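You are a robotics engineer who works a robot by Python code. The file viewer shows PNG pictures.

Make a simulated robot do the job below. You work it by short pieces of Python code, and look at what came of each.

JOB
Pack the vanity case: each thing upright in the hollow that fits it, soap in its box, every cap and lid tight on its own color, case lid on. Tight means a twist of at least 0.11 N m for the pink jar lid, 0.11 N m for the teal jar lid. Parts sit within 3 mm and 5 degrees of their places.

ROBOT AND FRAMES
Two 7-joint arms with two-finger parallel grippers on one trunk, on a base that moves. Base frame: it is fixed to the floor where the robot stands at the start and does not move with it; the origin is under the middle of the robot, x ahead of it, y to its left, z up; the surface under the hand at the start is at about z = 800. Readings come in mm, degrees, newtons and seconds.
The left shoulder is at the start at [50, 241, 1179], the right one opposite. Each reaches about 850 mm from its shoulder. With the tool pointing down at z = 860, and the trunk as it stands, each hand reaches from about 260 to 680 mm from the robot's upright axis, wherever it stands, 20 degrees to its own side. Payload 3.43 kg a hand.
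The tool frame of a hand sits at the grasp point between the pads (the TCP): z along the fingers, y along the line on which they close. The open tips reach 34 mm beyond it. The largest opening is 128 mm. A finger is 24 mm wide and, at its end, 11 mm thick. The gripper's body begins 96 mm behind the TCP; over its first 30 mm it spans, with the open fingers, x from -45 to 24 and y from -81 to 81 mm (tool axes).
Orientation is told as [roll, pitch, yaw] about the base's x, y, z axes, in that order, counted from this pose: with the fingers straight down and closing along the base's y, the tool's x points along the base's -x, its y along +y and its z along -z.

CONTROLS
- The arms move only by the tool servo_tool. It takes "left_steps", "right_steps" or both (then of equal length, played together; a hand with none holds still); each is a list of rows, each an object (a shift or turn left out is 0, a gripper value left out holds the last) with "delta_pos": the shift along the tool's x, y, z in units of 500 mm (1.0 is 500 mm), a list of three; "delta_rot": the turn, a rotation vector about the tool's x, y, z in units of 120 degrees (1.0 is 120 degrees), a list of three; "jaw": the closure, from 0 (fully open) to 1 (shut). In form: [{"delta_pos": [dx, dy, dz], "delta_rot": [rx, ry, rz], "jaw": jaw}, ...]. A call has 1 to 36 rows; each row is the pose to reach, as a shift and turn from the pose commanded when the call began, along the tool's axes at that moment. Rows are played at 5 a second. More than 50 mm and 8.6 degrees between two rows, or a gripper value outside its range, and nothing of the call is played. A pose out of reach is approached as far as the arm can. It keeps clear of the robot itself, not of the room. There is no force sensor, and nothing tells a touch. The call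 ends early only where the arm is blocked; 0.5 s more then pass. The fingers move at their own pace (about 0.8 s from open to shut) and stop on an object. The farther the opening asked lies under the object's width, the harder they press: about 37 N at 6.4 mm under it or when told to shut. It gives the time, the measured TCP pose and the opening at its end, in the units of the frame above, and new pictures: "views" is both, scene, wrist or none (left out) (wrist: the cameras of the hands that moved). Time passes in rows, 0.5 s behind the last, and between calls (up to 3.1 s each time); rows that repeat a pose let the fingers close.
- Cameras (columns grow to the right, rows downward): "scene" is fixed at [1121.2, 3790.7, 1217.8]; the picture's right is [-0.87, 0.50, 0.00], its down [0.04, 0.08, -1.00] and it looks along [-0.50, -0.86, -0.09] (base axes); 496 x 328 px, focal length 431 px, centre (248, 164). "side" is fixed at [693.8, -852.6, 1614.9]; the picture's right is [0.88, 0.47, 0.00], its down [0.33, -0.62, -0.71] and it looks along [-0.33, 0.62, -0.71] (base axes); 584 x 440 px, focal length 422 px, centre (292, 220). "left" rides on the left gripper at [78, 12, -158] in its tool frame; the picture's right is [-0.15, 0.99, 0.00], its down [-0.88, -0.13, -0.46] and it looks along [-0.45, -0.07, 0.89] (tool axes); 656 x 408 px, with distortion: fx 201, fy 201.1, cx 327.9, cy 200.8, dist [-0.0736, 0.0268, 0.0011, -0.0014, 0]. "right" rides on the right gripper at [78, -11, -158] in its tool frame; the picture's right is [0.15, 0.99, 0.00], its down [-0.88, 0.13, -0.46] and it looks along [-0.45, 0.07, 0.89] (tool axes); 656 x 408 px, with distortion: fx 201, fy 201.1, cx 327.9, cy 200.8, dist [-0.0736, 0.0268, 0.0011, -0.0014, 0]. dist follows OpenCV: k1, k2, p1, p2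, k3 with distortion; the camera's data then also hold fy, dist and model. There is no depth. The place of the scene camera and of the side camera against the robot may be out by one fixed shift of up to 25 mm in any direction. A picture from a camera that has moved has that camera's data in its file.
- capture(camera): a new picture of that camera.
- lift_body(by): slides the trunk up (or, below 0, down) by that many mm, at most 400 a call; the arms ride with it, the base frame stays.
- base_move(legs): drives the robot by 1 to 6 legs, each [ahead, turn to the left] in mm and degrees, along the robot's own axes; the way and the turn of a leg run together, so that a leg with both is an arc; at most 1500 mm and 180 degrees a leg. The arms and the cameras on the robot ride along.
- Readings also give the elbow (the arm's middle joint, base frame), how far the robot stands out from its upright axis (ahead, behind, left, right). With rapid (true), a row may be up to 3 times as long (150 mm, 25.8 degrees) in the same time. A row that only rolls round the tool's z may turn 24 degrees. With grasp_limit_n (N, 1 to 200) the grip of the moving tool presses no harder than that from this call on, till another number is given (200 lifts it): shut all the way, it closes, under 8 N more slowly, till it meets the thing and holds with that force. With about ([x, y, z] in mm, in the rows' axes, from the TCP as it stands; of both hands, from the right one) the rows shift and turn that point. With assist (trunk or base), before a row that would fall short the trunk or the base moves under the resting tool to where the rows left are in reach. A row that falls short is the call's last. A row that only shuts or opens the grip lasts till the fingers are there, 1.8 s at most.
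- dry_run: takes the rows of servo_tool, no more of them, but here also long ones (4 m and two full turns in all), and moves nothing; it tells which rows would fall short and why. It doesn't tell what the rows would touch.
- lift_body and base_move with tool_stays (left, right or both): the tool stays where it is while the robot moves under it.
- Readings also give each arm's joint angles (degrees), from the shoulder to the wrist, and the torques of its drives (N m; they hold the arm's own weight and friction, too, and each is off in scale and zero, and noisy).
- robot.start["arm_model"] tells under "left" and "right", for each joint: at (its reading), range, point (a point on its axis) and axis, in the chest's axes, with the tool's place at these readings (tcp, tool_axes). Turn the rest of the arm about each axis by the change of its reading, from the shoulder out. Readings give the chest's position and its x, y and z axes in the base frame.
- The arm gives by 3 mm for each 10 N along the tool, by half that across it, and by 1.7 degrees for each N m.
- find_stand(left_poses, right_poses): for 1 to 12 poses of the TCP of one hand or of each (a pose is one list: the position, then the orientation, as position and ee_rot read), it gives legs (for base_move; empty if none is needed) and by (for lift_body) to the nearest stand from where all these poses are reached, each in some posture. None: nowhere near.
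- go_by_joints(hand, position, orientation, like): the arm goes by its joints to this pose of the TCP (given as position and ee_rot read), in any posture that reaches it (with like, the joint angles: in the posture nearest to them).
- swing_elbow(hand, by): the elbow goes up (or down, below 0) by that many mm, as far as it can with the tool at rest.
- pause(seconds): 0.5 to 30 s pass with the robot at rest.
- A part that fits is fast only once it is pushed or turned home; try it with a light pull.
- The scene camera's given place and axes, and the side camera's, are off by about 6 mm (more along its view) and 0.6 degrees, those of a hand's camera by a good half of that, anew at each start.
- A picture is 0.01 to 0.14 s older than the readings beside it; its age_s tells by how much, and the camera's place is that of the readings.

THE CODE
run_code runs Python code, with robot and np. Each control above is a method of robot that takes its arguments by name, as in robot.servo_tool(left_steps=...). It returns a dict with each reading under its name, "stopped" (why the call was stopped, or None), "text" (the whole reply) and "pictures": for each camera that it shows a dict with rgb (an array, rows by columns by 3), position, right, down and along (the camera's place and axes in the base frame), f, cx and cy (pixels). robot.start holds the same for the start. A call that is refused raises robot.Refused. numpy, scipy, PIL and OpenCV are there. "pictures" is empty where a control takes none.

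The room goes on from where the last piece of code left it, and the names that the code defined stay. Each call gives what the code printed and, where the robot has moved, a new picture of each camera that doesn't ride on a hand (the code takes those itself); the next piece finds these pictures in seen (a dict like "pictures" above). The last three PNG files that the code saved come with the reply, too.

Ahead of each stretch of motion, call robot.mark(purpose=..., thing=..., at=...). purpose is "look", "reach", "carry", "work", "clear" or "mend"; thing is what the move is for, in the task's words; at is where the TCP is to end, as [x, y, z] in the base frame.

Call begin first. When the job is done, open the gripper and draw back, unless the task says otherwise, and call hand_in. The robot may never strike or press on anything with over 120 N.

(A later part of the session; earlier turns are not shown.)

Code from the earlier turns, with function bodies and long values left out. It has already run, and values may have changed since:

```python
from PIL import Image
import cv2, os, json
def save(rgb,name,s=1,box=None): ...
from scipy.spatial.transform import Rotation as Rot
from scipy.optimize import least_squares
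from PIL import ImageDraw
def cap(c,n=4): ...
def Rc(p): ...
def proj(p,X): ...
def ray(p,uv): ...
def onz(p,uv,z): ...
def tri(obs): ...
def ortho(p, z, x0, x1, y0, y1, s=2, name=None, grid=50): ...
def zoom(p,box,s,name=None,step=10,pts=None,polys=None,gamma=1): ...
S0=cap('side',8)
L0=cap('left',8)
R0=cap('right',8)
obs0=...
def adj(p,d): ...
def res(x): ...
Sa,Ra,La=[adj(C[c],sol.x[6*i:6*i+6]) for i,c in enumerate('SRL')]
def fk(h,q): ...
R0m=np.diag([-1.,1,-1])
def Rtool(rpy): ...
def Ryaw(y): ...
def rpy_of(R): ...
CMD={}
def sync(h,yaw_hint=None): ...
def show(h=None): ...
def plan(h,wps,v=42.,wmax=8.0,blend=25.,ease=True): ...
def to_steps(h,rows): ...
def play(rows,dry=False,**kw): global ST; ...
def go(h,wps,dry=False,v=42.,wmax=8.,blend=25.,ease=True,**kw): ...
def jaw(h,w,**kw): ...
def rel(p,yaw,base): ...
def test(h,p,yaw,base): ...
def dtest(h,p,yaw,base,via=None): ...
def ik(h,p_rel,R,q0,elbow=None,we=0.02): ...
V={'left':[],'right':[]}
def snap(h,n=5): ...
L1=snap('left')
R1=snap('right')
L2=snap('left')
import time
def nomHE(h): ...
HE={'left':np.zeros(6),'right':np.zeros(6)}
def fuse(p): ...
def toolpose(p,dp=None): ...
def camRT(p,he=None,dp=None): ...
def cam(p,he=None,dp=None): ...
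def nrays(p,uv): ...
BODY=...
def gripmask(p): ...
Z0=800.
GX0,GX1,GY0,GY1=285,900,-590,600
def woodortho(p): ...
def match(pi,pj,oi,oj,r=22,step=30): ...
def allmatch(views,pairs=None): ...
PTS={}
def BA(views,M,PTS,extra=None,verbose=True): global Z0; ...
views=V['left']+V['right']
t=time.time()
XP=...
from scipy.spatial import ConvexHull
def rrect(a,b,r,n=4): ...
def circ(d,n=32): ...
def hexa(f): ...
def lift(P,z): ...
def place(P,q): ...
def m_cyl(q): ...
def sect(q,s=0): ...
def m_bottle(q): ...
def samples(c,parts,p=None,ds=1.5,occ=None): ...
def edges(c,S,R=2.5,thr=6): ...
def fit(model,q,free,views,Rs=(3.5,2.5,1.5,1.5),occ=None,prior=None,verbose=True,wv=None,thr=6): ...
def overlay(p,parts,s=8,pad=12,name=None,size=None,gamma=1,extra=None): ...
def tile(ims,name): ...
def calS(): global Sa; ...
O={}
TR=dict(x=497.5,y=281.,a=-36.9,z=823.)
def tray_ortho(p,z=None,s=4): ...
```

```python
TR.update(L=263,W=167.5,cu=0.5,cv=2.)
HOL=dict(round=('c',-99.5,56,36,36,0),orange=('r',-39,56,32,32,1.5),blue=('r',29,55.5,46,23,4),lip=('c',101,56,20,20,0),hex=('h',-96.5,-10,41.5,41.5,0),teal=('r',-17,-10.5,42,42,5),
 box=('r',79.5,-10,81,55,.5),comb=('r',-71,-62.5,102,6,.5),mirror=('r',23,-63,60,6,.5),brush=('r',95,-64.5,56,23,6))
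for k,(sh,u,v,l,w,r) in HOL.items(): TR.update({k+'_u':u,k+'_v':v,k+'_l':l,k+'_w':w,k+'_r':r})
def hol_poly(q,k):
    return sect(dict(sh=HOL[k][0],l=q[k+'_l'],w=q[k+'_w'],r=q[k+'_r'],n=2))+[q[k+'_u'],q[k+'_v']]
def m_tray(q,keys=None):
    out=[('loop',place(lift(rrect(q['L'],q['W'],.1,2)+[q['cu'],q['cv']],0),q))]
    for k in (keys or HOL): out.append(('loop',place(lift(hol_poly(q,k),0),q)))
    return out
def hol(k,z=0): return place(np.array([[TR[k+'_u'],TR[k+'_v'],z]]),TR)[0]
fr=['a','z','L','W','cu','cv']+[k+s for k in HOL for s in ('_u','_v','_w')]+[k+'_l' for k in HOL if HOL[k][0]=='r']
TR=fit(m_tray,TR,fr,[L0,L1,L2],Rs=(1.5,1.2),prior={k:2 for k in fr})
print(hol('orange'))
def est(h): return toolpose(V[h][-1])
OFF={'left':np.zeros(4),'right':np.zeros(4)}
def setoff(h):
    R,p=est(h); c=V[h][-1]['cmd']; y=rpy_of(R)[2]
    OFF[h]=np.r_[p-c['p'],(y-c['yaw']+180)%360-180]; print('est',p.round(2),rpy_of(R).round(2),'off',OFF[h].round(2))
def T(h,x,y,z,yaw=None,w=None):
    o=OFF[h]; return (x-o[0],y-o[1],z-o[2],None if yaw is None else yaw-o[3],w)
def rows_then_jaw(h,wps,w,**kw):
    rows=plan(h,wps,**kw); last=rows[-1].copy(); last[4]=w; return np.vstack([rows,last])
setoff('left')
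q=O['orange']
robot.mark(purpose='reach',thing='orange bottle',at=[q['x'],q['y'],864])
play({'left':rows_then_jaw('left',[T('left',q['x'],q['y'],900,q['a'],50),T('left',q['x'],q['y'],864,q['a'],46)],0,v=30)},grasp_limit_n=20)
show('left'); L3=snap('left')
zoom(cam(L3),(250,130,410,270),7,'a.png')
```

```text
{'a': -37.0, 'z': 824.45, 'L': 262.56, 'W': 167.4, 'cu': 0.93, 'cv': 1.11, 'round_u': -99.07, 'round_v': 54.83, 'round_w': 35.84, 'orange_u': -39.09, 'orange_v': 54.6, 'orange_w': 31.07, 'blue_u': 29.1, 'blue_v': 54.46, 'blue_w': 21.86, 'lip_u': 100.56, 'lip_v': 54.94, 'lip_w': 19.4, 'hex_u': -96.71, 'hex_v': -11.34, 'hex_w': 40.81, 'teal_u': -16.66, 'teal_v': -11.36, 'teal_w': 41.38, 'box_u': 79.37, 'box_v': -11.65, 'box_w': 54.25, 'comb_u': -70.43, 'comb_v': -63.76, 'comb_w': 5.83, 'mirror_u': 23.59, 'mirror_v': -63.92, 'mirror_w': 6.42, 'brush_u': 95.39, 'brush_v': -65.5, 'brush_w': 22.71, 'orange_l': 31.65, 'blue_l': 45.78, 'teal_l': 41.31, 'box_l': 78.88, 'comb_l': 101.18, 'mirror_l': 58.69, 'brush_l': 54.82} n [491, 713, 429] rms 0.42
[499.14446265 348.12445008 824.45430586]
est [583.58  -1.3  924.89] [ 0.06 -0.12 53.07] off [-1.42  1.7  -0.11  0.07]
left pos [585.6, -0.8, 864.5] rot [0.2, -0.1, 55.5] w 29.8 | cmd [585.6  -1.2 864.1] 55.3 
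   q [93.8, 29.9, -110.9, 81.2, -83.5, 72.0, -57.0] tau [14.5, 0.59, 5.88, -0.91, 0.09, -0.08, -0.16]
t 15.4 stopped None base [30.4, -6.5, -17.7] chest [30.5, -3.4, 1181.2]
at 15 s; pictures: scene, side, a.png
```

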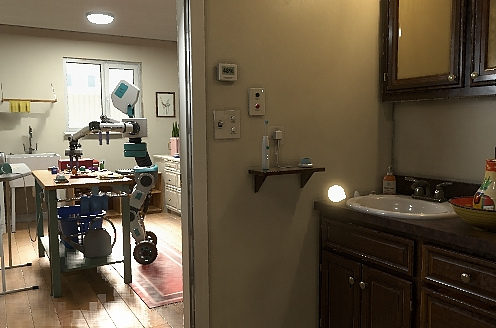

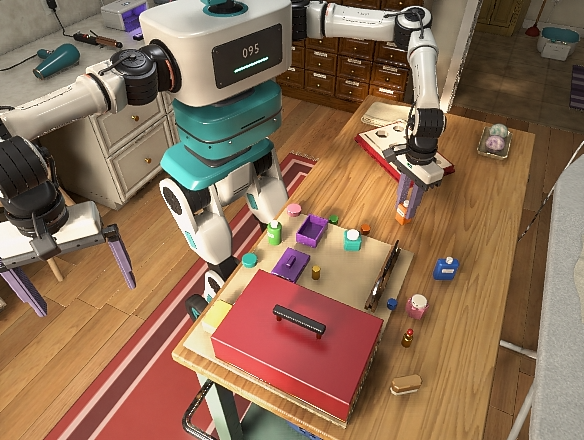

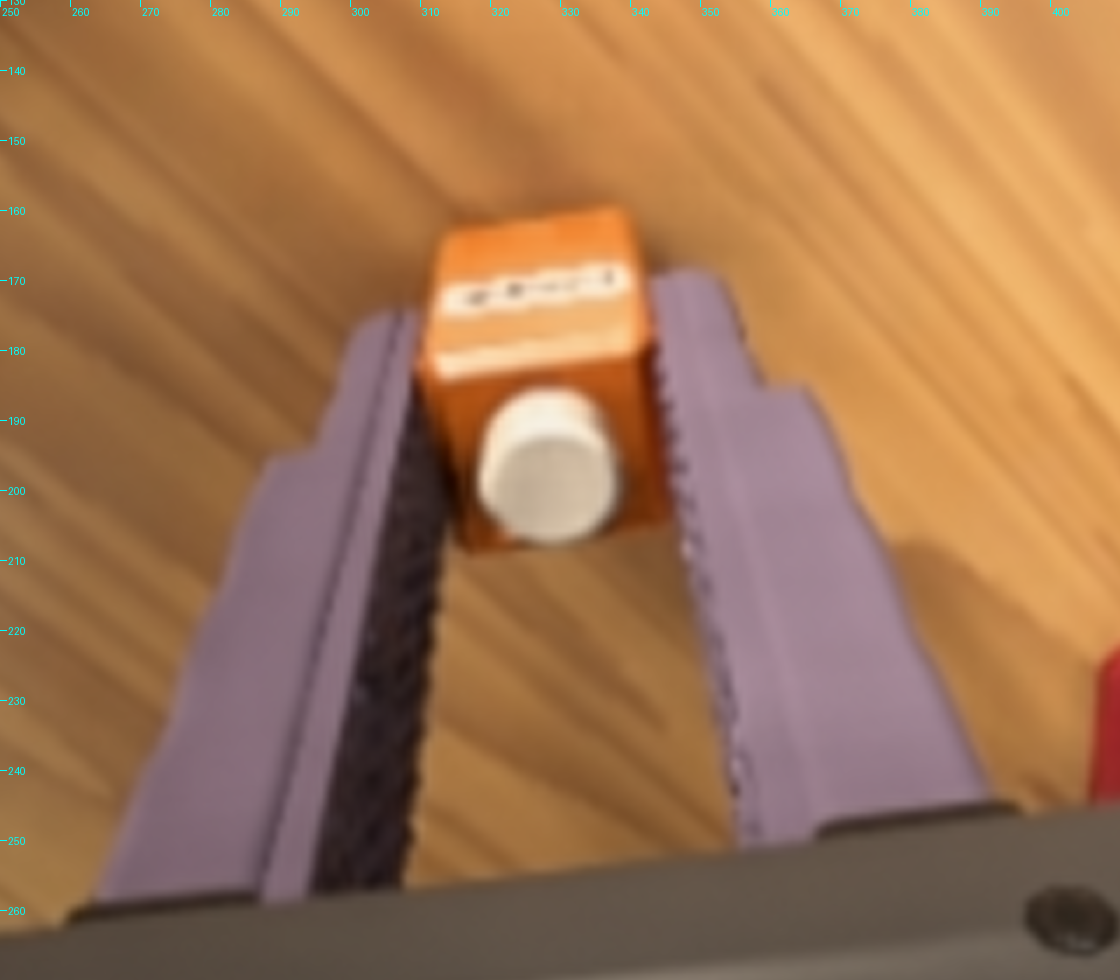

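```python
h=hol('orange'); c=CMD['left']['p']
robot.mark(purpose='carry',thing='orange bottle to its hollow',at=[h[0],h[1],868])
go('left',[(c[0],c[1],935),T('left',h[0],h[1],935,53),T('left',h[0],h[1],898,53)],blend=35)
show('left'); L4=snap('left')
save(L4['rgb'],'a.png',2)
```

```text
left pos [499.3, 347.8, 897.8] rot [0.2, 0.3, 53.2] w 29.8 | cmd [500.6 346.4 898.1] 52.9 
   q [103.4, 94.1, -111.0, 111.5, -93.5, 83.4, -91.2] tau [4.68, -2.01, 6.29, 0.49, 0.02, -0.13, -0.04]
t 18.5 stopped None base [30.4, -6.5, -17.7] chest [30.0, -3.9, 1179.1]
at 18 s; pictures: scene, side, a.png
```

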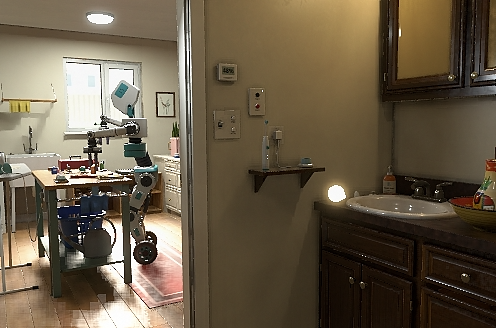

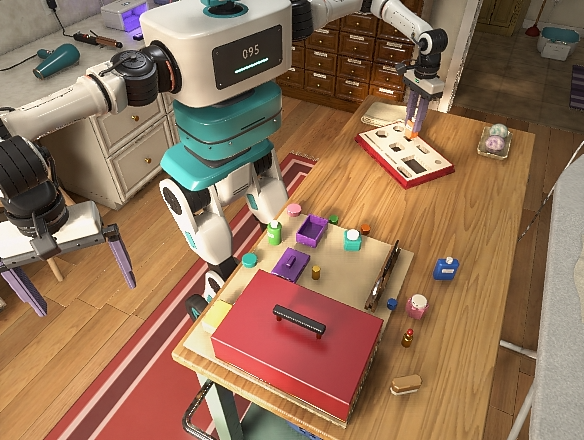

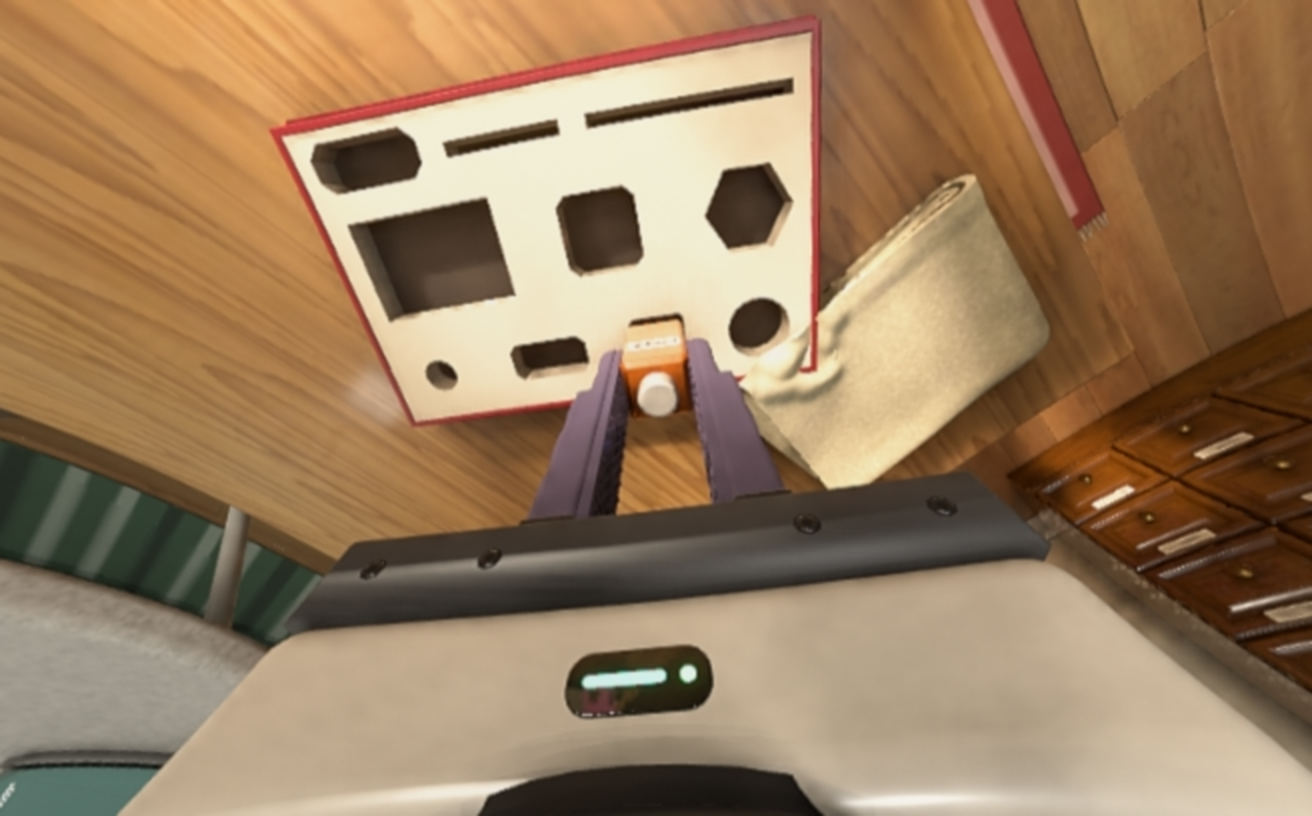

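```python
def inhand(model):
    # q is in the hand's level frame: origin at the TCP, x = the hand's forward (-tool x), y = tool y, z up
    def f(q,p,dp=None):
        Rt,pt=toolpose(p,dp); Rl=Rt@R0m
        return [(k,v@Rl.T+pt) for k,v in model(q)]
    return f
def collect(parts,p,R,occ=None,thr=6,ds=1.5):
    c=cam(p); off=np.r_[0,np.cumsum([len(v) for k,v in parts])]; e=edges(c,samples(c,parts,p,ds=ds,occ=occ),R,thr)
    if not e: return None
    return (np.array([off[s[0]]+s[1] for s,_,_ in e]),np.array([off[s[0]]+s[2] for s,_,_ in e]),np.array([s[3] for s,_,_ in e])[:,None],np.array([s[5] for s,_,_ in e]),np.array([m for _,m,_ in e]),np.array([w for _,_,w in e]))
def hullmask(p,parts,grow=3):
    m=np.zeros(p['rgb'].shape[:2],np.uint8); c=cam(p)
    for k,v in parts:
        uv=proj(c,v)
        if uv.min()>-3000 and uv.max()<4000: cv2.fillConvexPoly(m,cv2.convexHull(uv.round().astype(np.int32)),1)
    return cv2.dilate(m,np.ones((2*grow+1,2*grow+1),np.uint8))>0
def joint(views,ents,M=(),he=(),Rs=(1.5,1.2),z0free=False,verbose=True,ew=0.35):
    """ents: dict(model,q,free,views,hand(bool),prior); views: those whose pose is free"""
    global Z0
    for p in views: fuse(p)
    idx={id(p):k for k,p in enumerate(views)}; nv=len(views)
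    q0=[dict(e['q']) for e in ents]
    for R in Rs:
        E=[]
        for e in ents:
            E.append([(p,collect(inhand(e['model'])(e['q'],p) if e.get('hand') else e['model'](e['q']),p,R,None if e.get('hand') or 'occ' not in e else e['occ'](p),ds=e.get('ds',2))) for p in e['views']])
        nh=6*len(he)
        def res(x):
            H=dict(HE); H.update({h:x[6*i:6*i+6] for i,h in enumerate(he)}); z0=x[nh] if z0free else Z0
            dp=x[nh+1:nh+1+6*nv].reshape(-1,6); o=nh+1+6*nv; r=[]; pri=[]; cache={}
            def D(p): return dp[idx[id(p)]] if id(p) in idx else None
            def Cm(p):
                if id(p) not in cache: cache[id(p)]=cam(p,H[p['h']],D(p)) if 'h' in p else p
                return cache[id(p)]
            for m in M:
                pp=[]
                for key,rr in (('i','ri'),('j','rj')):
                    c=Cm(m[key]); d=m[rr]@Rc(c); oo=c['position']; pp.append(oo[:2]+d[:,:2]*((z0-oo[2])/d[:,2])[:,None])
                a=np.einsum('nij,nj->ni',m['W'],pp[0]-pp[1]).ravel(); r.append(np.sign(a)*np.sqrt(2*(np.sqrt(1+a*a)-1)))
            for e,Ee,qi in zip(ents,E,q0):
                q=dict(e['q']); q.update(zip(e['free'],x[o:o+len(e['free'])])); o+=len(e['free'])
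                Vx0=np.vstack([v for k,v in e['model'](q)])
                for p,ed in Ee:
                    if ed is None: continue
                    Vx=Vx0
                    if e.get('hand'): Rt,pt=toolpose(p,D(p)); Vx=Vx0@(Rt@R0m).T+pt
                    i,j,t,n,m,w=ed; a=((proj(Cm(p),Vx[i]*(1-t)+Vx[j]*t)-m)*n).sum(1)
                    r.append(np.sign(a)*np.sqrt(np.log1p((a/.35)**2)*w)*e.get('ew',ew))
                pri.append([(q[k]-qi[k])/e.get('prior',{}).get(k,5) for k in e['free']])
            for h in he: pri+=[H[h][:3]/3,H[h][3:]/.3]
            pri+=[[(x[nh]-800)/3],(dp[:,:3]/0.55).ravel(),(dp[:,3:]/0.06).ravel()]
            return np.concatenate(r+pri)
        x0=np.concatenate([HE[h] for h in he]+[[Z0]]+[p['dp'] for p in views]+[[e['q'][k] for k in e['free']] for e in ents])
        s=least_squares(lambda d:res(x0+d),np.zeros(len(x0)),method='trf',max_nfev=15,xtol=1e-4,ftol=1e-5,diff_step=None); x=x0+s.x
        for i,h in enumerate(he): HE[h]=x[6*i:6*i+6]
        if z0free: Z0=x[nh]
        for k,p in enumerate(views): p['dp']=x[nh+1+6*k:nh+7+6*k]
        o=nh+1+6*nv
        for e in ents: e['q'].update(zip(e['free'],x[o:o+len(e['free'])])); o+=len(e['free'])
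    sd=np.sqrt(np.diag(np.linalg.inv(s.jac.T@s.jac)))
    if verbose:
        for i,h in enumerate(he): print('HE',h,HE[h].round(2),sd[6*i:6*i+6].round(2))
        if z0free: print('Z0',round(Z0,2),sd[nh].round(2))
        if nv: print('dp',np.array([p['dp'] for p in views]).round(2).tolist())
        o=nh+1+6*nv
        for e,Ee in zip(ents,E):
            print({k:(round(float(e['q'][k]),2),round(float(sd[o+i]),2)) if len(e['free'])<12 else round(float(e['q'][k]),2) for i,k in enumerate(e['free'])},[0 if ed is None else len(ed[0]) for p,ed in Ee]); o+=len(e['free'])
G=dict(O['orange']); G.update(x=0,y=0,a=0,z=-64.,l=30,w=30)
joint([],[dict(model=m_bottle,q=G,free=['x','y','z','h','H','nd'],views=[L3,L4],hand=True,ew=1)],Rs=(3,2,1.5))
L4['occ']=hullmask(L4,inhand(m_bottle)(G,L4))
towel=lambda p:hullmask(p,[('hull',place(np.array([[-135,55,0],[-135,95,0],[-80,95,0],[-100,74,0],[-135,95,20],[-100,95,20.]]),TR))],1)
trocc=lambda p:(p['occ']|towel(p)) if 'occ' in p else towel(p)
joint([L4],[dict(model=m_tray,q=TR,free=['x','y','z','a'],views=[L4,L0,L1,L2],occ=trocc)],Rs=(3,2))
overlay(L4,m_tray(TR),size=1400,name='a.png',extra=inhand(m_bottle)(G,L4))
```

```text
{'x': (-0.07, 0.55), 'y': (-0.05, 0.11), 'z': (-64.78, 1.93), 'h': (54.06, 0.95), 'H': (66.32, 0.87), 'nd': (16.19, 0.26)} [52, 51]
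dp [[0.44, 0.27, 1.28, -0.05, -0.01, -0.1]]
{'x': (497.54, 0.11), 'y': (281.18, 0.17), 'z': (824.22, 0.21), 'a': (-36.87, 0.05)} [882, 351, 520, 307]
at 18 s; pictures: a.png
```

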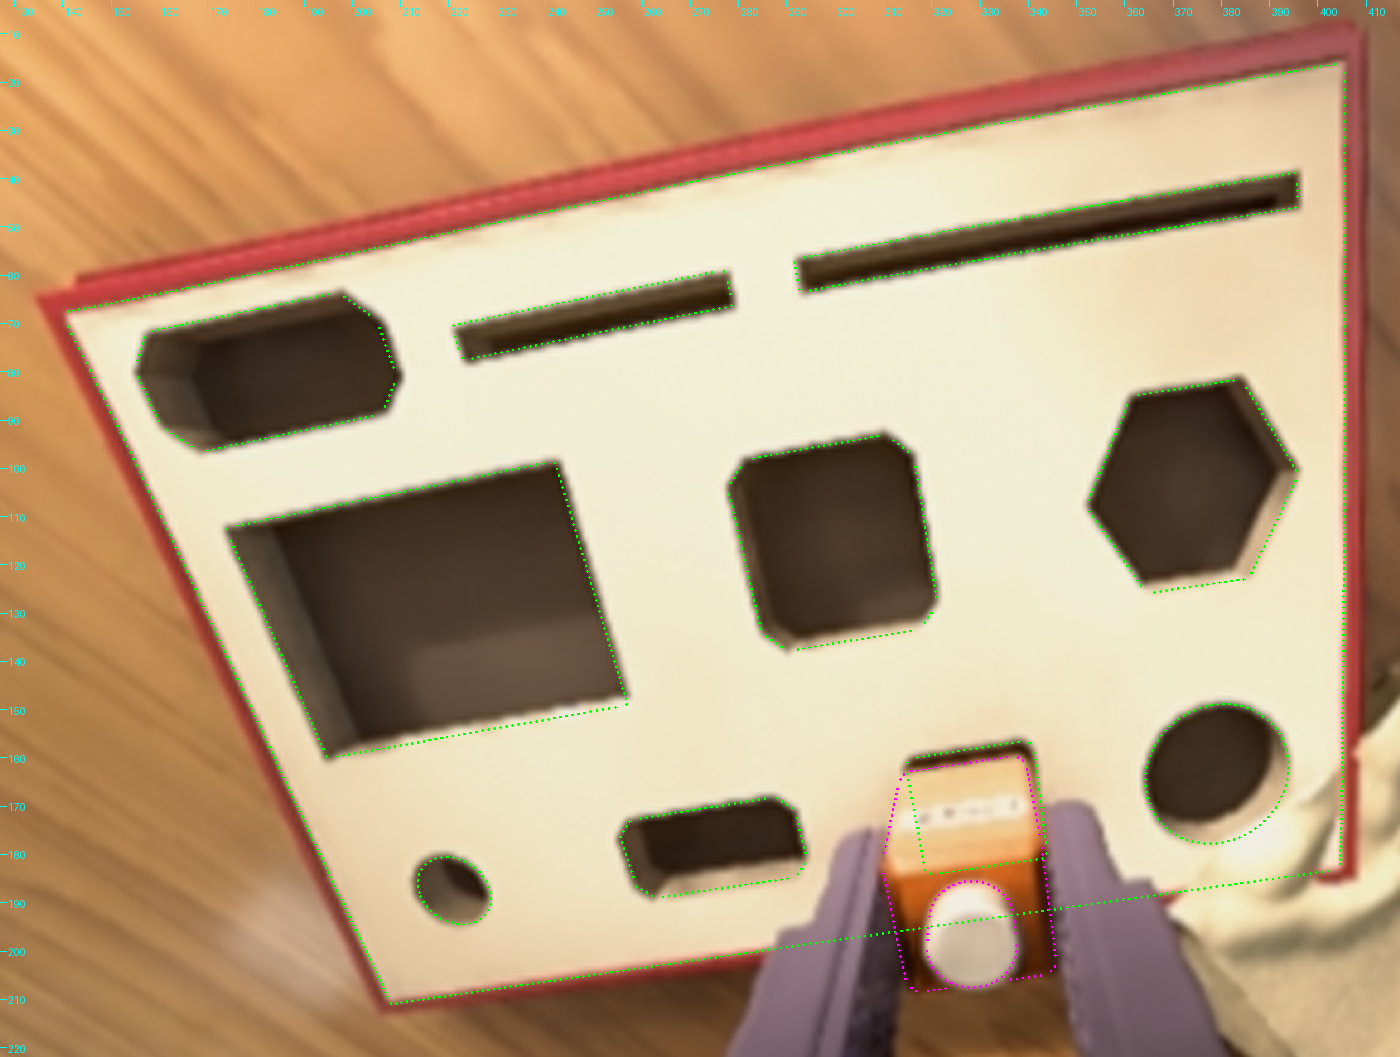

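```python
t=time.time()
views=[L0,L1,L2,L3,L4,R0]
M=allmatch(views); print([len(m['W']) for m in M])
G.update(y=0,z=-64.6)
TR['cu']=TR['cu']; frT=['a','z','L','W','cu','cv']+[k+s for k in HOL for s in ('_u','_v','_w')]+[k+'_l' for k in HOL if HOL[k][0]=='r']+['blue_r','teal_r','brush_r']
joint(views,[dict(model=m_tray,q=TR,free=frT,views=[L4,L0,L1,L2,L3],occ=trocc),dict(model=m_bottle,q=G,free=['x','h','H','nd'],views=[L3,L4],hand=True)],M,he=('left',),z0free=True)
print(time.time()-t)
def held(G,p): 
    Rt,pt=toolpose(p); return pt+(Rt@R0m)@np.array([G['x'],G['y'],G['z']])
setoff('left'); print('bottom',held(G,L4).round(2),'hollow',hol('orange').round(2),'pick z',held(G,L3).round(2))
```

```text
[70, 49, 50, 43, 49, 59, 20, 4, 25, 11, 16, 12]
HE left [ 0.73 -0.39  1.97  0.35 -0.03 -0.22] [0.56 0.24 0.82 0.05 0.05 0.06]
Z0 799.94 0.85
dp [[0.15, -0.45, -0.22, -0.02, -0.06, 0.02], [-0.15, 0.6, -0.13, -0.02, -0.05, 0.05], [-0.11, 0.23, -0.34, 0.02, -0.0, 0.05], [0.15, -0.31, 0.37, -0.06, 0.04, -0.02], [0.18, 0.11, 0.26, -0.03, 0.04, -0.1], [-0.14, -0.14, 0.06, 0.0, 0.01, 0.02]]
{'a': -36.81, 'z': 824.49, 'L': 261.91, 'W': 166.54, 'cu': 0.63, 'cv': 0.25, 'round_u': -99.17, 'round_v': 54.41, 'round_w': 36.34, 'orange_u': -39.05, 'orange_v': 53.92, 'orange_w': 30.99, 'blue_u': 29.21, 'blue_v': 53.66, 'blue_w': 22.69, 'lip_u': 100.88, 'lip_v': 53.61, 'lip_w': 19.88, 'hex_u': -97.04, 'hex_v': -12.02, 'hex_w': 41.06, 'teal_u': -16.86, 'teal_v': -12.24, 'teal_w': 41.72, 'box_u': 78.68, 'box_v': -12.33, 'box_w': 54.46, 'comb_u': -70.95, 'comb_v': -64.23, 'comb_w': 6.01, 'mirror_u': 22.93, 'mirror_v': -64.19, 'mirror_w': 6.55, 'brush_u': 94.39, 'brush_v': -66.03, 'brush_w': 22.78, 'orange_l': 31.66, 'blue_l': 46.71, 'teal_l': 41.84, 'box_l': 80.36, 'comb_l': 100.91, 'mirror_l': 58.58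, 'brush_l': 56.24, 'blue_r': 4.4, 'teal_r': 5.36, 'brush_r': 6.23} [867, 343, 525, 311, 277]
{'x': (-0.26, 0.56), 'h': (54.33, 0.98), 'H': (66.5, 1.05), 'nd': (16.26, 0.56)} [52, 50]
6.9659881591796875
est [500.23 346.76 899.23] [ 0.22  0.28 52.99] off [-0.34  0.34  1.12  0.07]
bottom [499.68 346.45 834.63] hollow [498.58 347.76 824.49] pick z [585.97  -0.84 800.63]
at 18 s; pictures: none, as the robot has not moved
```

```python
def m_floor(q):
    P=hol_poly(TR,'box'); u1=P[:,0].max(); v0,v1=P[:,1].min(),P[:,1].max(); u0=P[:,0].min()
    return [('line',place(np.array([[u1,v0+4,-q['d']],[u1,v1-4,-q['d']]]),TR))]
print(fit(m_floor,dict(d=18.5),['d'],[L4],thr=2))
def m_floor2(q):
    P=hol_poly(TR,'box'); u1=P[:,0].max(); v0,v1=P[:,1].min(),P[:,1].max(); u0=P[:,0].min()
    return [('line',place(np.array([[u0+5,v1,-q['d']],[u1-5,v1,-q['d']]]),TR))]
print(fit(m_floor2,dict(d=18.5),['d'],[L1]))
def m_floor3(q):
    k=q['k'];P=hol_poly(TR,k); u1=P[:,0].max(); v0,v1=P[:,1].min(),P[:,1].max(); u0=P[:,0].min()
    return [('line',place(np.array([[u0+8,v1,-q['d']],[u1-8,v1,-q['d']]]),TR))]
for k in ('orange','blue','teal','brush'): print(k,fit(m_floor3,dict(d=18.5,k=k),['d'],[L1,L0],verbose=False))
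```

```text
{'d': 16.23} n [27] rms 0.19
{'d': np.float64(16.225842190646777)}
{'d': 16.42} n [21] rms 0.23
{'d': np.float64(16.419147983510673)}
orange {'d': np.float64(15.409175513391446), 'k': 'orange'}
blue {'d': np.float64(15.85295030525927), 'k': 'blue'}
teal {'d': np.float64(16.351382271131907), 'k': 'teal'}
brush {'d': np.float64(17.836896653884523), 'k': 'brush'}
at 18 s; pictures: none, as the robot has not moved
```

```python
FLOOR=TR['z']-16
G['z']=-65.2
def insert_rows(h,G,p,target,yaw,zend,v=14,pre=None):
    """move so that the held thing's bottom centre goes to target xy, down to zend"""
    Rt,pt=toolpose(p); c=p['cmd']; b=held(G,p); y0=rpy_of(Rt)[2]+G.get('a',0)
    dy=0 if yaw is None else (yaw-y0+180)%360-180
    bb=pt+Rot.from_euler('z',dy,degrees=True).as_matrix()@(b-pt); d=np.array([target[0],target[1],zend])-bb
    print('correction',d.round(2),'yaw',round(dy,2))
    pre=3 if pre is None else pre
    return [(c['p'][0]+d[0],c['p'][1]+d[1],c['p'][2]-pre,c['yaw']+dy),(c['p'][0]+d[0],c['p'][1]+d[1],c['p'][2]+d[2],c['yaw']+dy)]
wp=insert_rows('left',G,L4,hol('orange'),TR['a']+90,FLOOR+0.2)
go('left',wp,v=8,blend=2)
show('left'); L5=snap('left'); L5['occ']=hullmask(L5,inhand(m_bottle)(G,L5))
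joint([L5],[dict(model=m_tray,q=TR,free=[],views=[L5],occ=trocc)],Rs=(2.5,1.5))
setoff('left'); print(held(G,L5).round(2))
zoom(cam(L5),(250,130,410,270),7,'a.png')
overlay(L5,inhand(m_bottle)(G,L5),size=700,name='b.png')
```

```text
correction [ -1.09   1.31 -25.34] yaw 0.19
left pos [497.9, 347.9, 873.0] rot [0.2, 0.3, 53.2] w 29.8 | cmd [499.5 347.7 872.8] 53.1 
   q [100.4, 93.4, -113.0, 110.7, -94.9, 78.6, -91.0] tau [5.63, -2.14, 6.32, 0.08, 0.02, -0.02, -0.03]
t 20.0 stopped None base [30.3, -6.5, -17.7] chest [29.9, -3.9, 1179.2]
dp [[0.62, -0.95, 0.84, -0.05, -0.01, -0.1]]
{} [981]
est [498.63 347.26 873.92] [ 0.14  0.26 53.04] off [-0.84 -0.47  1.15 -0.08]
[498.17 346.92 808.72]
at 20 s; pictures: scene, side, a.png, b.png
```

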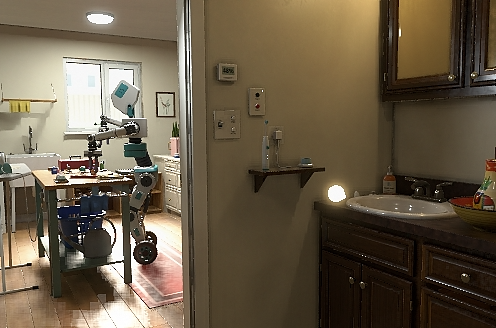

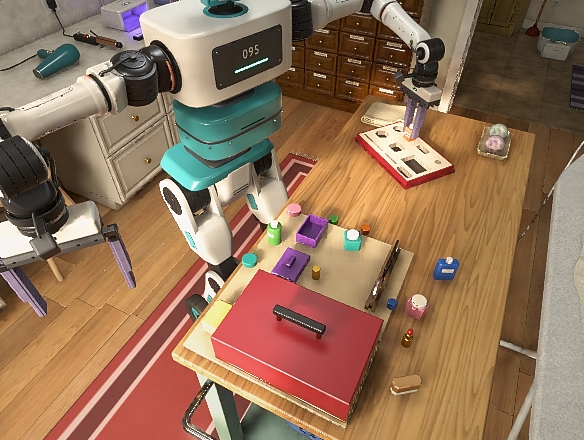

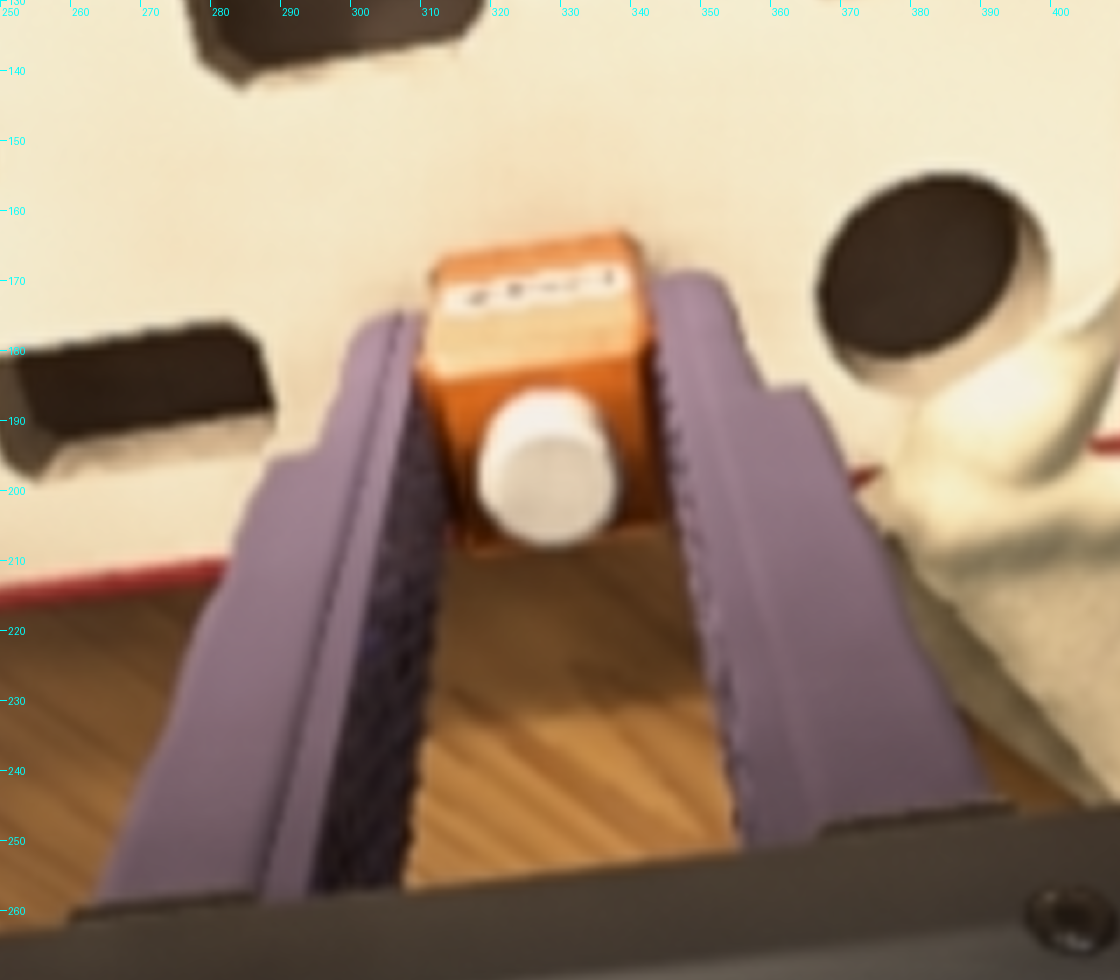

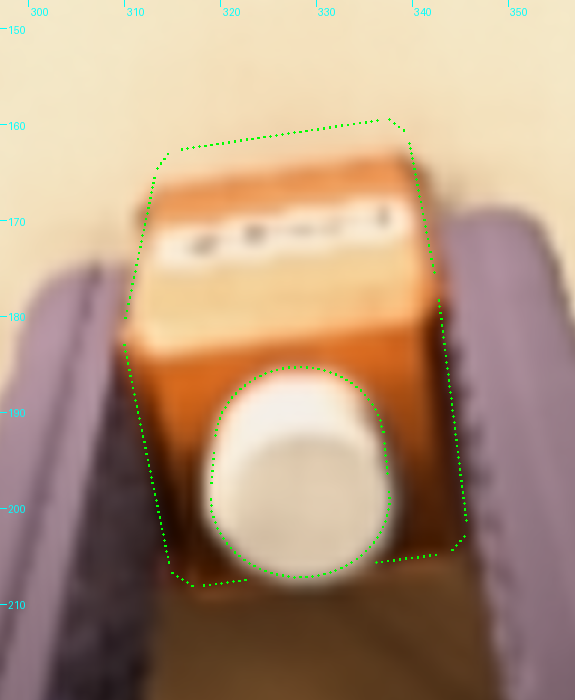

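```python
ZM=803.
O['green']=fit(m_bottle,dict(sh='c',x=323,y=-228.5,z=ZM,w=34,h=60,H=70,nd=16.3),['x','y','w','h','H'],[R0,L1,L0,R1,Sa],wv=[1,.6,.6,.4,.4])
O['teal']=fit(m_bottle,dict(sh='r',x=499.7,y=-154,z=ZM,a=28,l=40,w=40,r=5,h=36,H=46,nd=31),['x','y','a','l','w','h','H','nd'],[R0,L1,L0,Sa],wv=[1,.6,.6,.4])
def m_box(q): return [('hull',place(np.vstack([lift(rrect(q['l'],q['w'],q.get('r',.2),2),0),lift(rrect(q['l'],q['w'],q.get('r',.2),2),q['h'])]),q))]
O['box']=fit(m_box,dict(x=397,y=-167,z=ZM,a=90,l=79,w=53,h=34),['x','y','a','l','w','h'],[R0,L1,L0,Sa],wv=[1,.6,.6,.4])
tile([overlay(p,m_bottle(O[k]),size=350) for k in ('green','teal') for p in (R0,L1)],'a.png')
q=O['green']; c=CMD['left']['p']
robot.mark(purpose='clear',thing='orange bottle',at=[c[0],c[1],940])
jaw('left',44)
robot.mark(purpose='reach',thing='green bottle',at=[q['x'],q['y'],930])
wp=[(c[0],c[1],950,None,44),T('left',430,60,960,53,56),T('left',q['x'],q['y'],955,53,56),T('left',q['x'],q['y'],925,53,56)]
r=go('left',wp,blend=[25,100,25],dry=True)
if 'every row' in r['text']:
    go('left',wp,blend=[25,100,25]); show('left'); L6=snap('left'); save(L6['rgb'],'b.png',2)
```

```text
{'x': 322.96, 'y': -229.13, 'w': 33.67, 'h': 60.34, 'H': 71.77} n [66, 60, 68, 69, 52] rms 0.66
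{'x': 500.11, 'y': -154.01, 'a': 28.12, 'l': 38.66, 'w': 38.83, 'h': 39.84, 'H': 48.01, 'nd': 27.86} n [47, 59, 58, 52] rms 0.64
{'x': 396.49, 'y': -165.48, 'a': 90.38, 'l': 73.14, 'w': 47.12, 'h': 37.58} n [77, 69, 69, 61] rms 0.57
19 rows: every row is in reach
left pos [322.5, -228.5, 924.8] rot [0.1, 0.0, 53.3] w 56.5 | cmd [ 323.8 -228.7  923.8] 53.1 
   q [99.7, -9.4, -102.5, 87.4, -79.5, 76.5, -14.2] tau [11.97, 1.87, 6.07, -0.48, -0.05, -0.11, 0.02]
t 25.1 stopped None base [30.3, -6.5, -17.7] chest [30.0, -5.4, 1180.2]
at 25 s; pictures: scene, side, a.png, b.png
```

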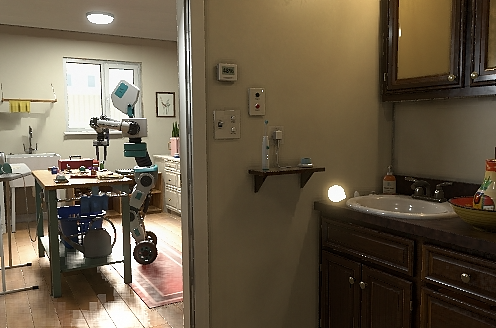

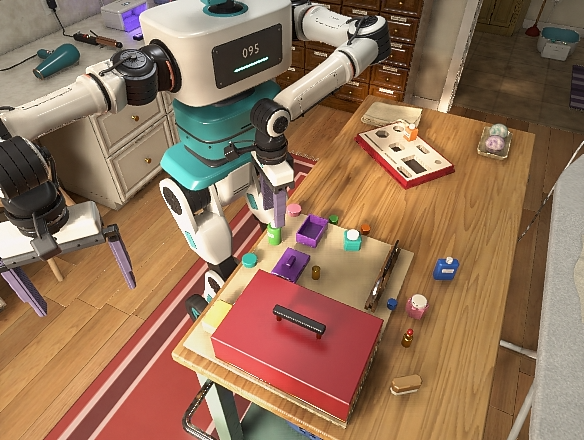

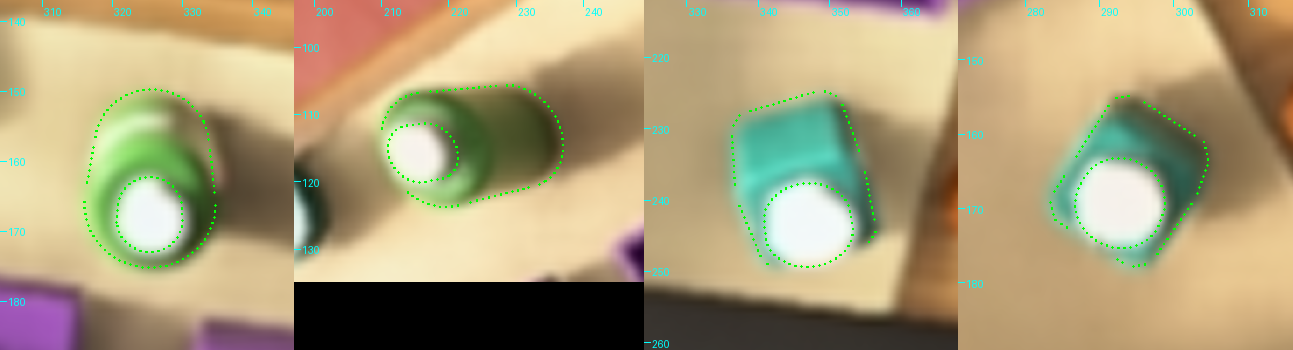

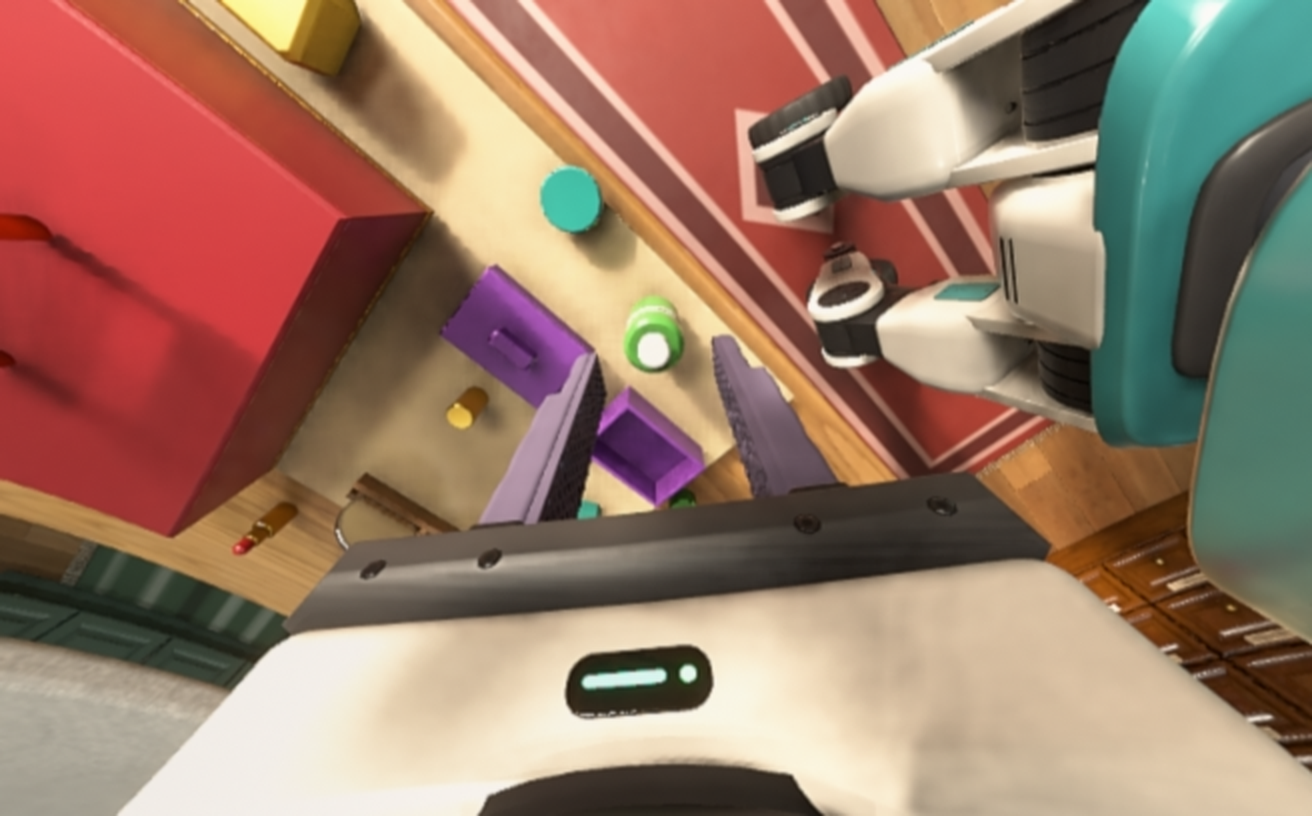

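```python
q=O['green']; q.update(z=801,h=62,H=73)
joint([L6],[dict(model=m_bottle,q=q,free=['x','y','z','w','h','H','nd'],views=[L6,R0,L1,L0,R1,Sa],ds=1.5,ew=.6)],Rs=(2.5,1.5,1.5))
q2=fit(m_bottle,q,['x','y'],[L6])
overlay(L6,m_bottle(q2),size=600,name='a.png')
setoff('left')
robot.mark(purpose='reach',thing='green bottle',at=[q2['x'],q2['y'],870])
play({'left':rows_then_jaw('left',[T('left',q2['x'],q2['y'],905,53,52),T('left',q2['x'],q2['y'],870,53,50)],0,v=30)},grasp_limit_n=20)
show('left'); L7=snap('left')
G=dict(q); G.update(x=0,y=0,a=0,z=q['z']-870)
joint([],[dict(model=m_bottle,q=G,free=['x','y'],views=[L7],hand=True,ew=1)],Rs=(3,2,1.5))
overlay(L7,inhand(m_bottle)(G,L7),size=700,pad=30,name='b.png')
```

```text
dp [[0.15, 1.67, 0.35, 0.02, -0.01, 0.0]]
{'x': (322.92, 0.12), 'y': (-229.29, 0.16), 'z': (808.07, 0.47), 'w': (34.6, 0.23), 'h': (55.11, 0.67), 'H': (65.71, 0.62), 'nd': (17.35, 0.28)} [106, 64, 59, 67, 76, 50]
{'x': 322.92, 'y': -229.43} n [106] rms 0.53
est [ 322.6  -226.94  926.22] [ 0.06 -0.   53.28] off [-1.2   1.72  2.38  0.19]
left pos [323.6, -231.6, 867.1] rot [0.0, 0.1, 52.9] w 34.4 | cmd [ 324.1 -231.1  867.6] 52.8 
   q [93.9, -11.3, -107.9, 84.6, -84.1, 71.8, -14.8] tau [11.18, 0.36, 6.27, -1.06, 0.23, -0.11, -0.09]
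t 27.5 stopped None base [30.4, -6.5, -17.7] chest [30.1, -5.4, 1180.2]
{'x': (1.21, 0.08), 'y': (-0.12, 0.08)} [68]
at 27 s; pictures: scene, side, a.png, b.png
```

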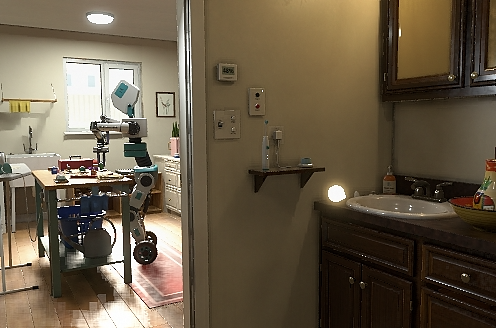

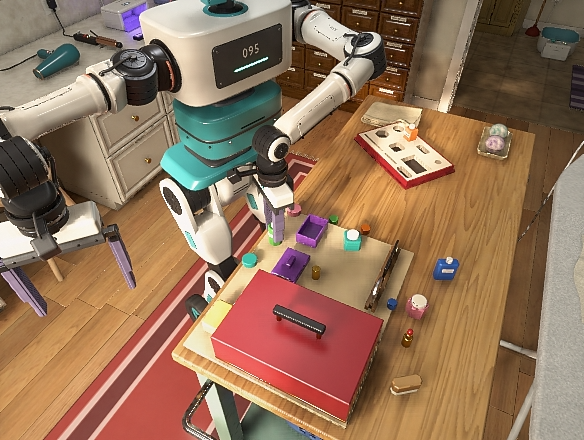

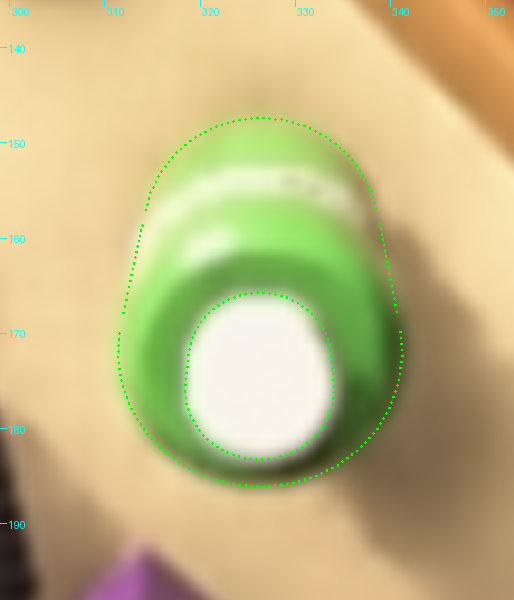

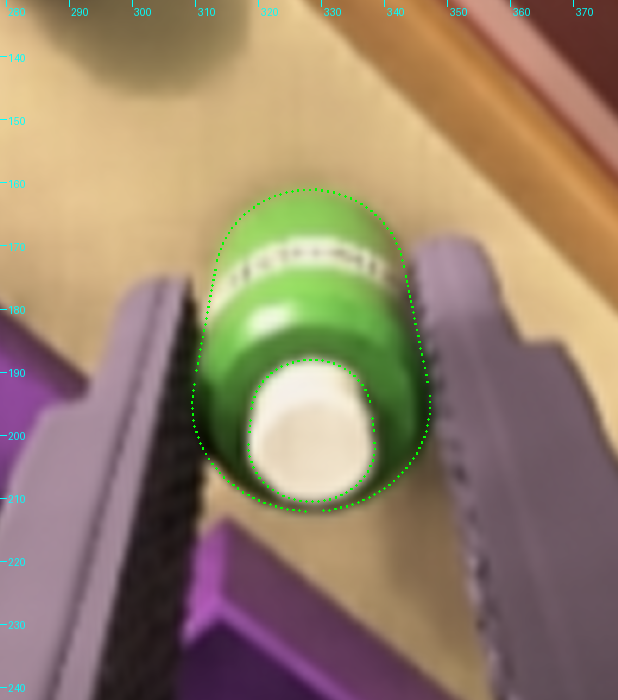

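```python
L6['dp']=np.zeros(6)
def m_mat(q): return [('line',place(np.array([[q['x0'],-400,0],[q['x0'],q['y1'],0],[q['x1'],q['y1'],0],[q['x1'],-250,0]]),dict(x=0,y=0,z=q['z'])))]
MAT=dict(x0=289.3,x1=646.8,y1=-107,z=804.)
joint([L6,L7],[dict(model=m_mat,q=MAT,free=['x0','x1','y1','z'],views=[L0,L1,L2,L3,L6,L7])],Rs=(2.5,1.5))
q=O['green']; q.update(z=MAT['z'],h=863-MAT['z'],H=873.7-MAT['z'],bb=1.5,nd=16.5)
joint([L6,L7],[dict(model=m_bottle,q=q,free=['x','y','w','h','H','nd','bb'],views=[L6,L1,L0,L7],ds=1.5,ew=.6),dict(model=m_mat,q=MAT,free=[],views=[L6,L7])],Rs=(2.5,1.5,1.5))
setoff('left')
G=dict(q); G.update(x=0,y=0,a=0,z=q['z']-est('left')[1][2])
joint([],[dict(model=m_bottle,q=G,free=['x','y'],views=[L7],hand=True,ew=1)],Rs=(3,2,1.5)); print(G)
h=hol('round'); c=CMD['left']['p']
robot.mark(purpose='carry',thing='green bottle to its hollow',at=[h[0],h[1],FLOOR-G['z']])
zt=TR['z']+12-G['z']
wp=[(c[0],c[1],950),T('left',390,50,960,53),T('left',h[0],h[1],955,53),T('left',h[0],h[1],zt,53)]
r=go('left',wp,blend=[30,100,25],dry=True)
```

```text
dp [[-0.43, 0.16, 0.07, 0.01, 0.01, -0.02], [0.08, 0.03, 0.03, 0.01, -0.0, -0.06]]
{'x0': (289.61, 0.26), 'x1': (648.45, 0.83), 'y1': (-108.92, 0.34), 'z': (805.11, 0.79)} [95, 143, 0, 0, 89, 122]
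dp [[-0.31, 0.59, -0.02, 0.01, 0.0, -0.03], [-1.19, 0.57, -0.37, -0.01, -0.01, 0.01]]
{'x': (322.66, 0.13), 'y': (-230.33, 0.24), 'w': (34.39, 0.28), 'h': (57.33, 0.52), 'H': (67.46, 0.51), 'nd': (17.44, 0.25), 'bb': (1.85, 0.81)} [104, 58, 67, 92]
{} [89, 107]
est [ 322.54 -230.81  867.6 ] [1.000e-02 1.200e-01 5.291e+01] off [-1.58  0.34 -0.02  0.11]
{'x': (0.55, 0.08), 'y': (0.02, 0.08)} [70]
{'sh': 'c', 'x': np.float64(0.5489710834596949), 'y': np.float64(0.021848617123516538), 'z': np.float64(-62.488337041688055), 'w': np.float64(34.39485200260366), 'h': np.float64(57.33070028008312), 'H': np.float64(67.45989202789087), 'nd': np.float64(17.442696348047875), 'bb': np.float64(1.852294580980681), 'a': 0}
20 rows: every row is in reach
at 27 s; pictures: scene, side
```

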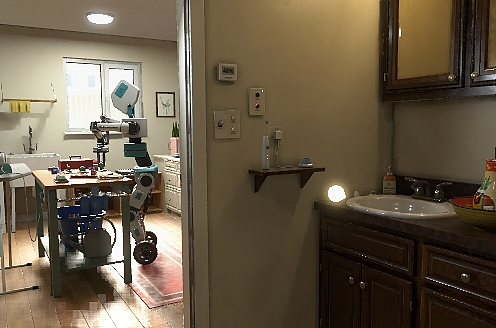

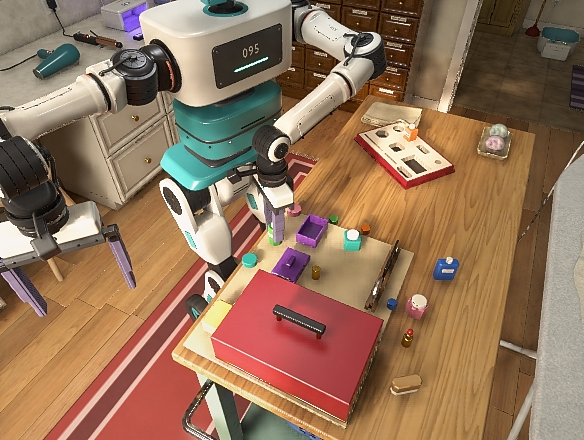

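```python
go('left',wp,blend=[30,100,25]); show('left'); L8=snap('left')
PL={}   # things standing in the tray: name -> (model, params)
PL['orange']=(m_bottle,dict(sh='r',x=hol('orange')[0],y=hol('orange')[1],z=FLOOR,a=TR['a'],l=30,w=30,r=2,h=55,H=66,nd=16.3))
def mkocc(p,model=None,G=None):
    parts=[]
    for m,q in PL.values(): parts+=m(q)
    if model: parts+=inhand(model)(G,p)
    p['occ']=hullmask(p,parts) if parts else np.zeros((408,656),bool)
def locate(p,model=None,G=None,free=('x','y'),name='a.png',Rs=(3,2,1.3)):
    if model and free: joint([],[dict(model=model,q=G,free=list(free),views=[p],hand=True,ew=1)],Rs=(2.5,1.5,1.5))
    mkocc(p,model,G)
    joint([p],[dict(model=m_tray,q=TR,free=[],views=[p],occ=trocc)],Rs=Rs)
    setoff(p['h'])
    if model: print('held bottom',held(G,p).round(2))
    if name: overlay(p,m_tray(TR),size=1300,name=name,extra=inhand(model)(G,p) if model else None)
locate(L8,m_bottle,G); print(hol('round'))
```

```text
left pos [450.2, 385.6, 900.1] rot [0.0, 0.1, 52.9] w 34.4 | cmd [452.3 383.8 899. ] 52.9 
   q [113.0, 108.0, -116.5, 117.8, -98.1, 89.3, -97.6] tau [2.37, -4.71, 6.23, 0.75, 0.09, -0.04, -0.06]
t 32.0 stopped None base [30.4, -6.5, -17.7] chest [31.4, -5.4, 1182.6]
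{'x': (0.59, 0.07), 'y': (-0.01, 0.08)} [70]
dp [[0.39, -0.75, 0.84, -0.07, -0.02, -0.07]]
{} [826]
est [451.26 385.02 901.22] [-0.06  0.15 52.86] off [-1.07  1.2   2.22 -0.04]
held bottom [451.58 385.31 838.73]
[450.75104084 384.16591286 824.4912183 ]
at 32 s; pictures: scene, side, a.png
```

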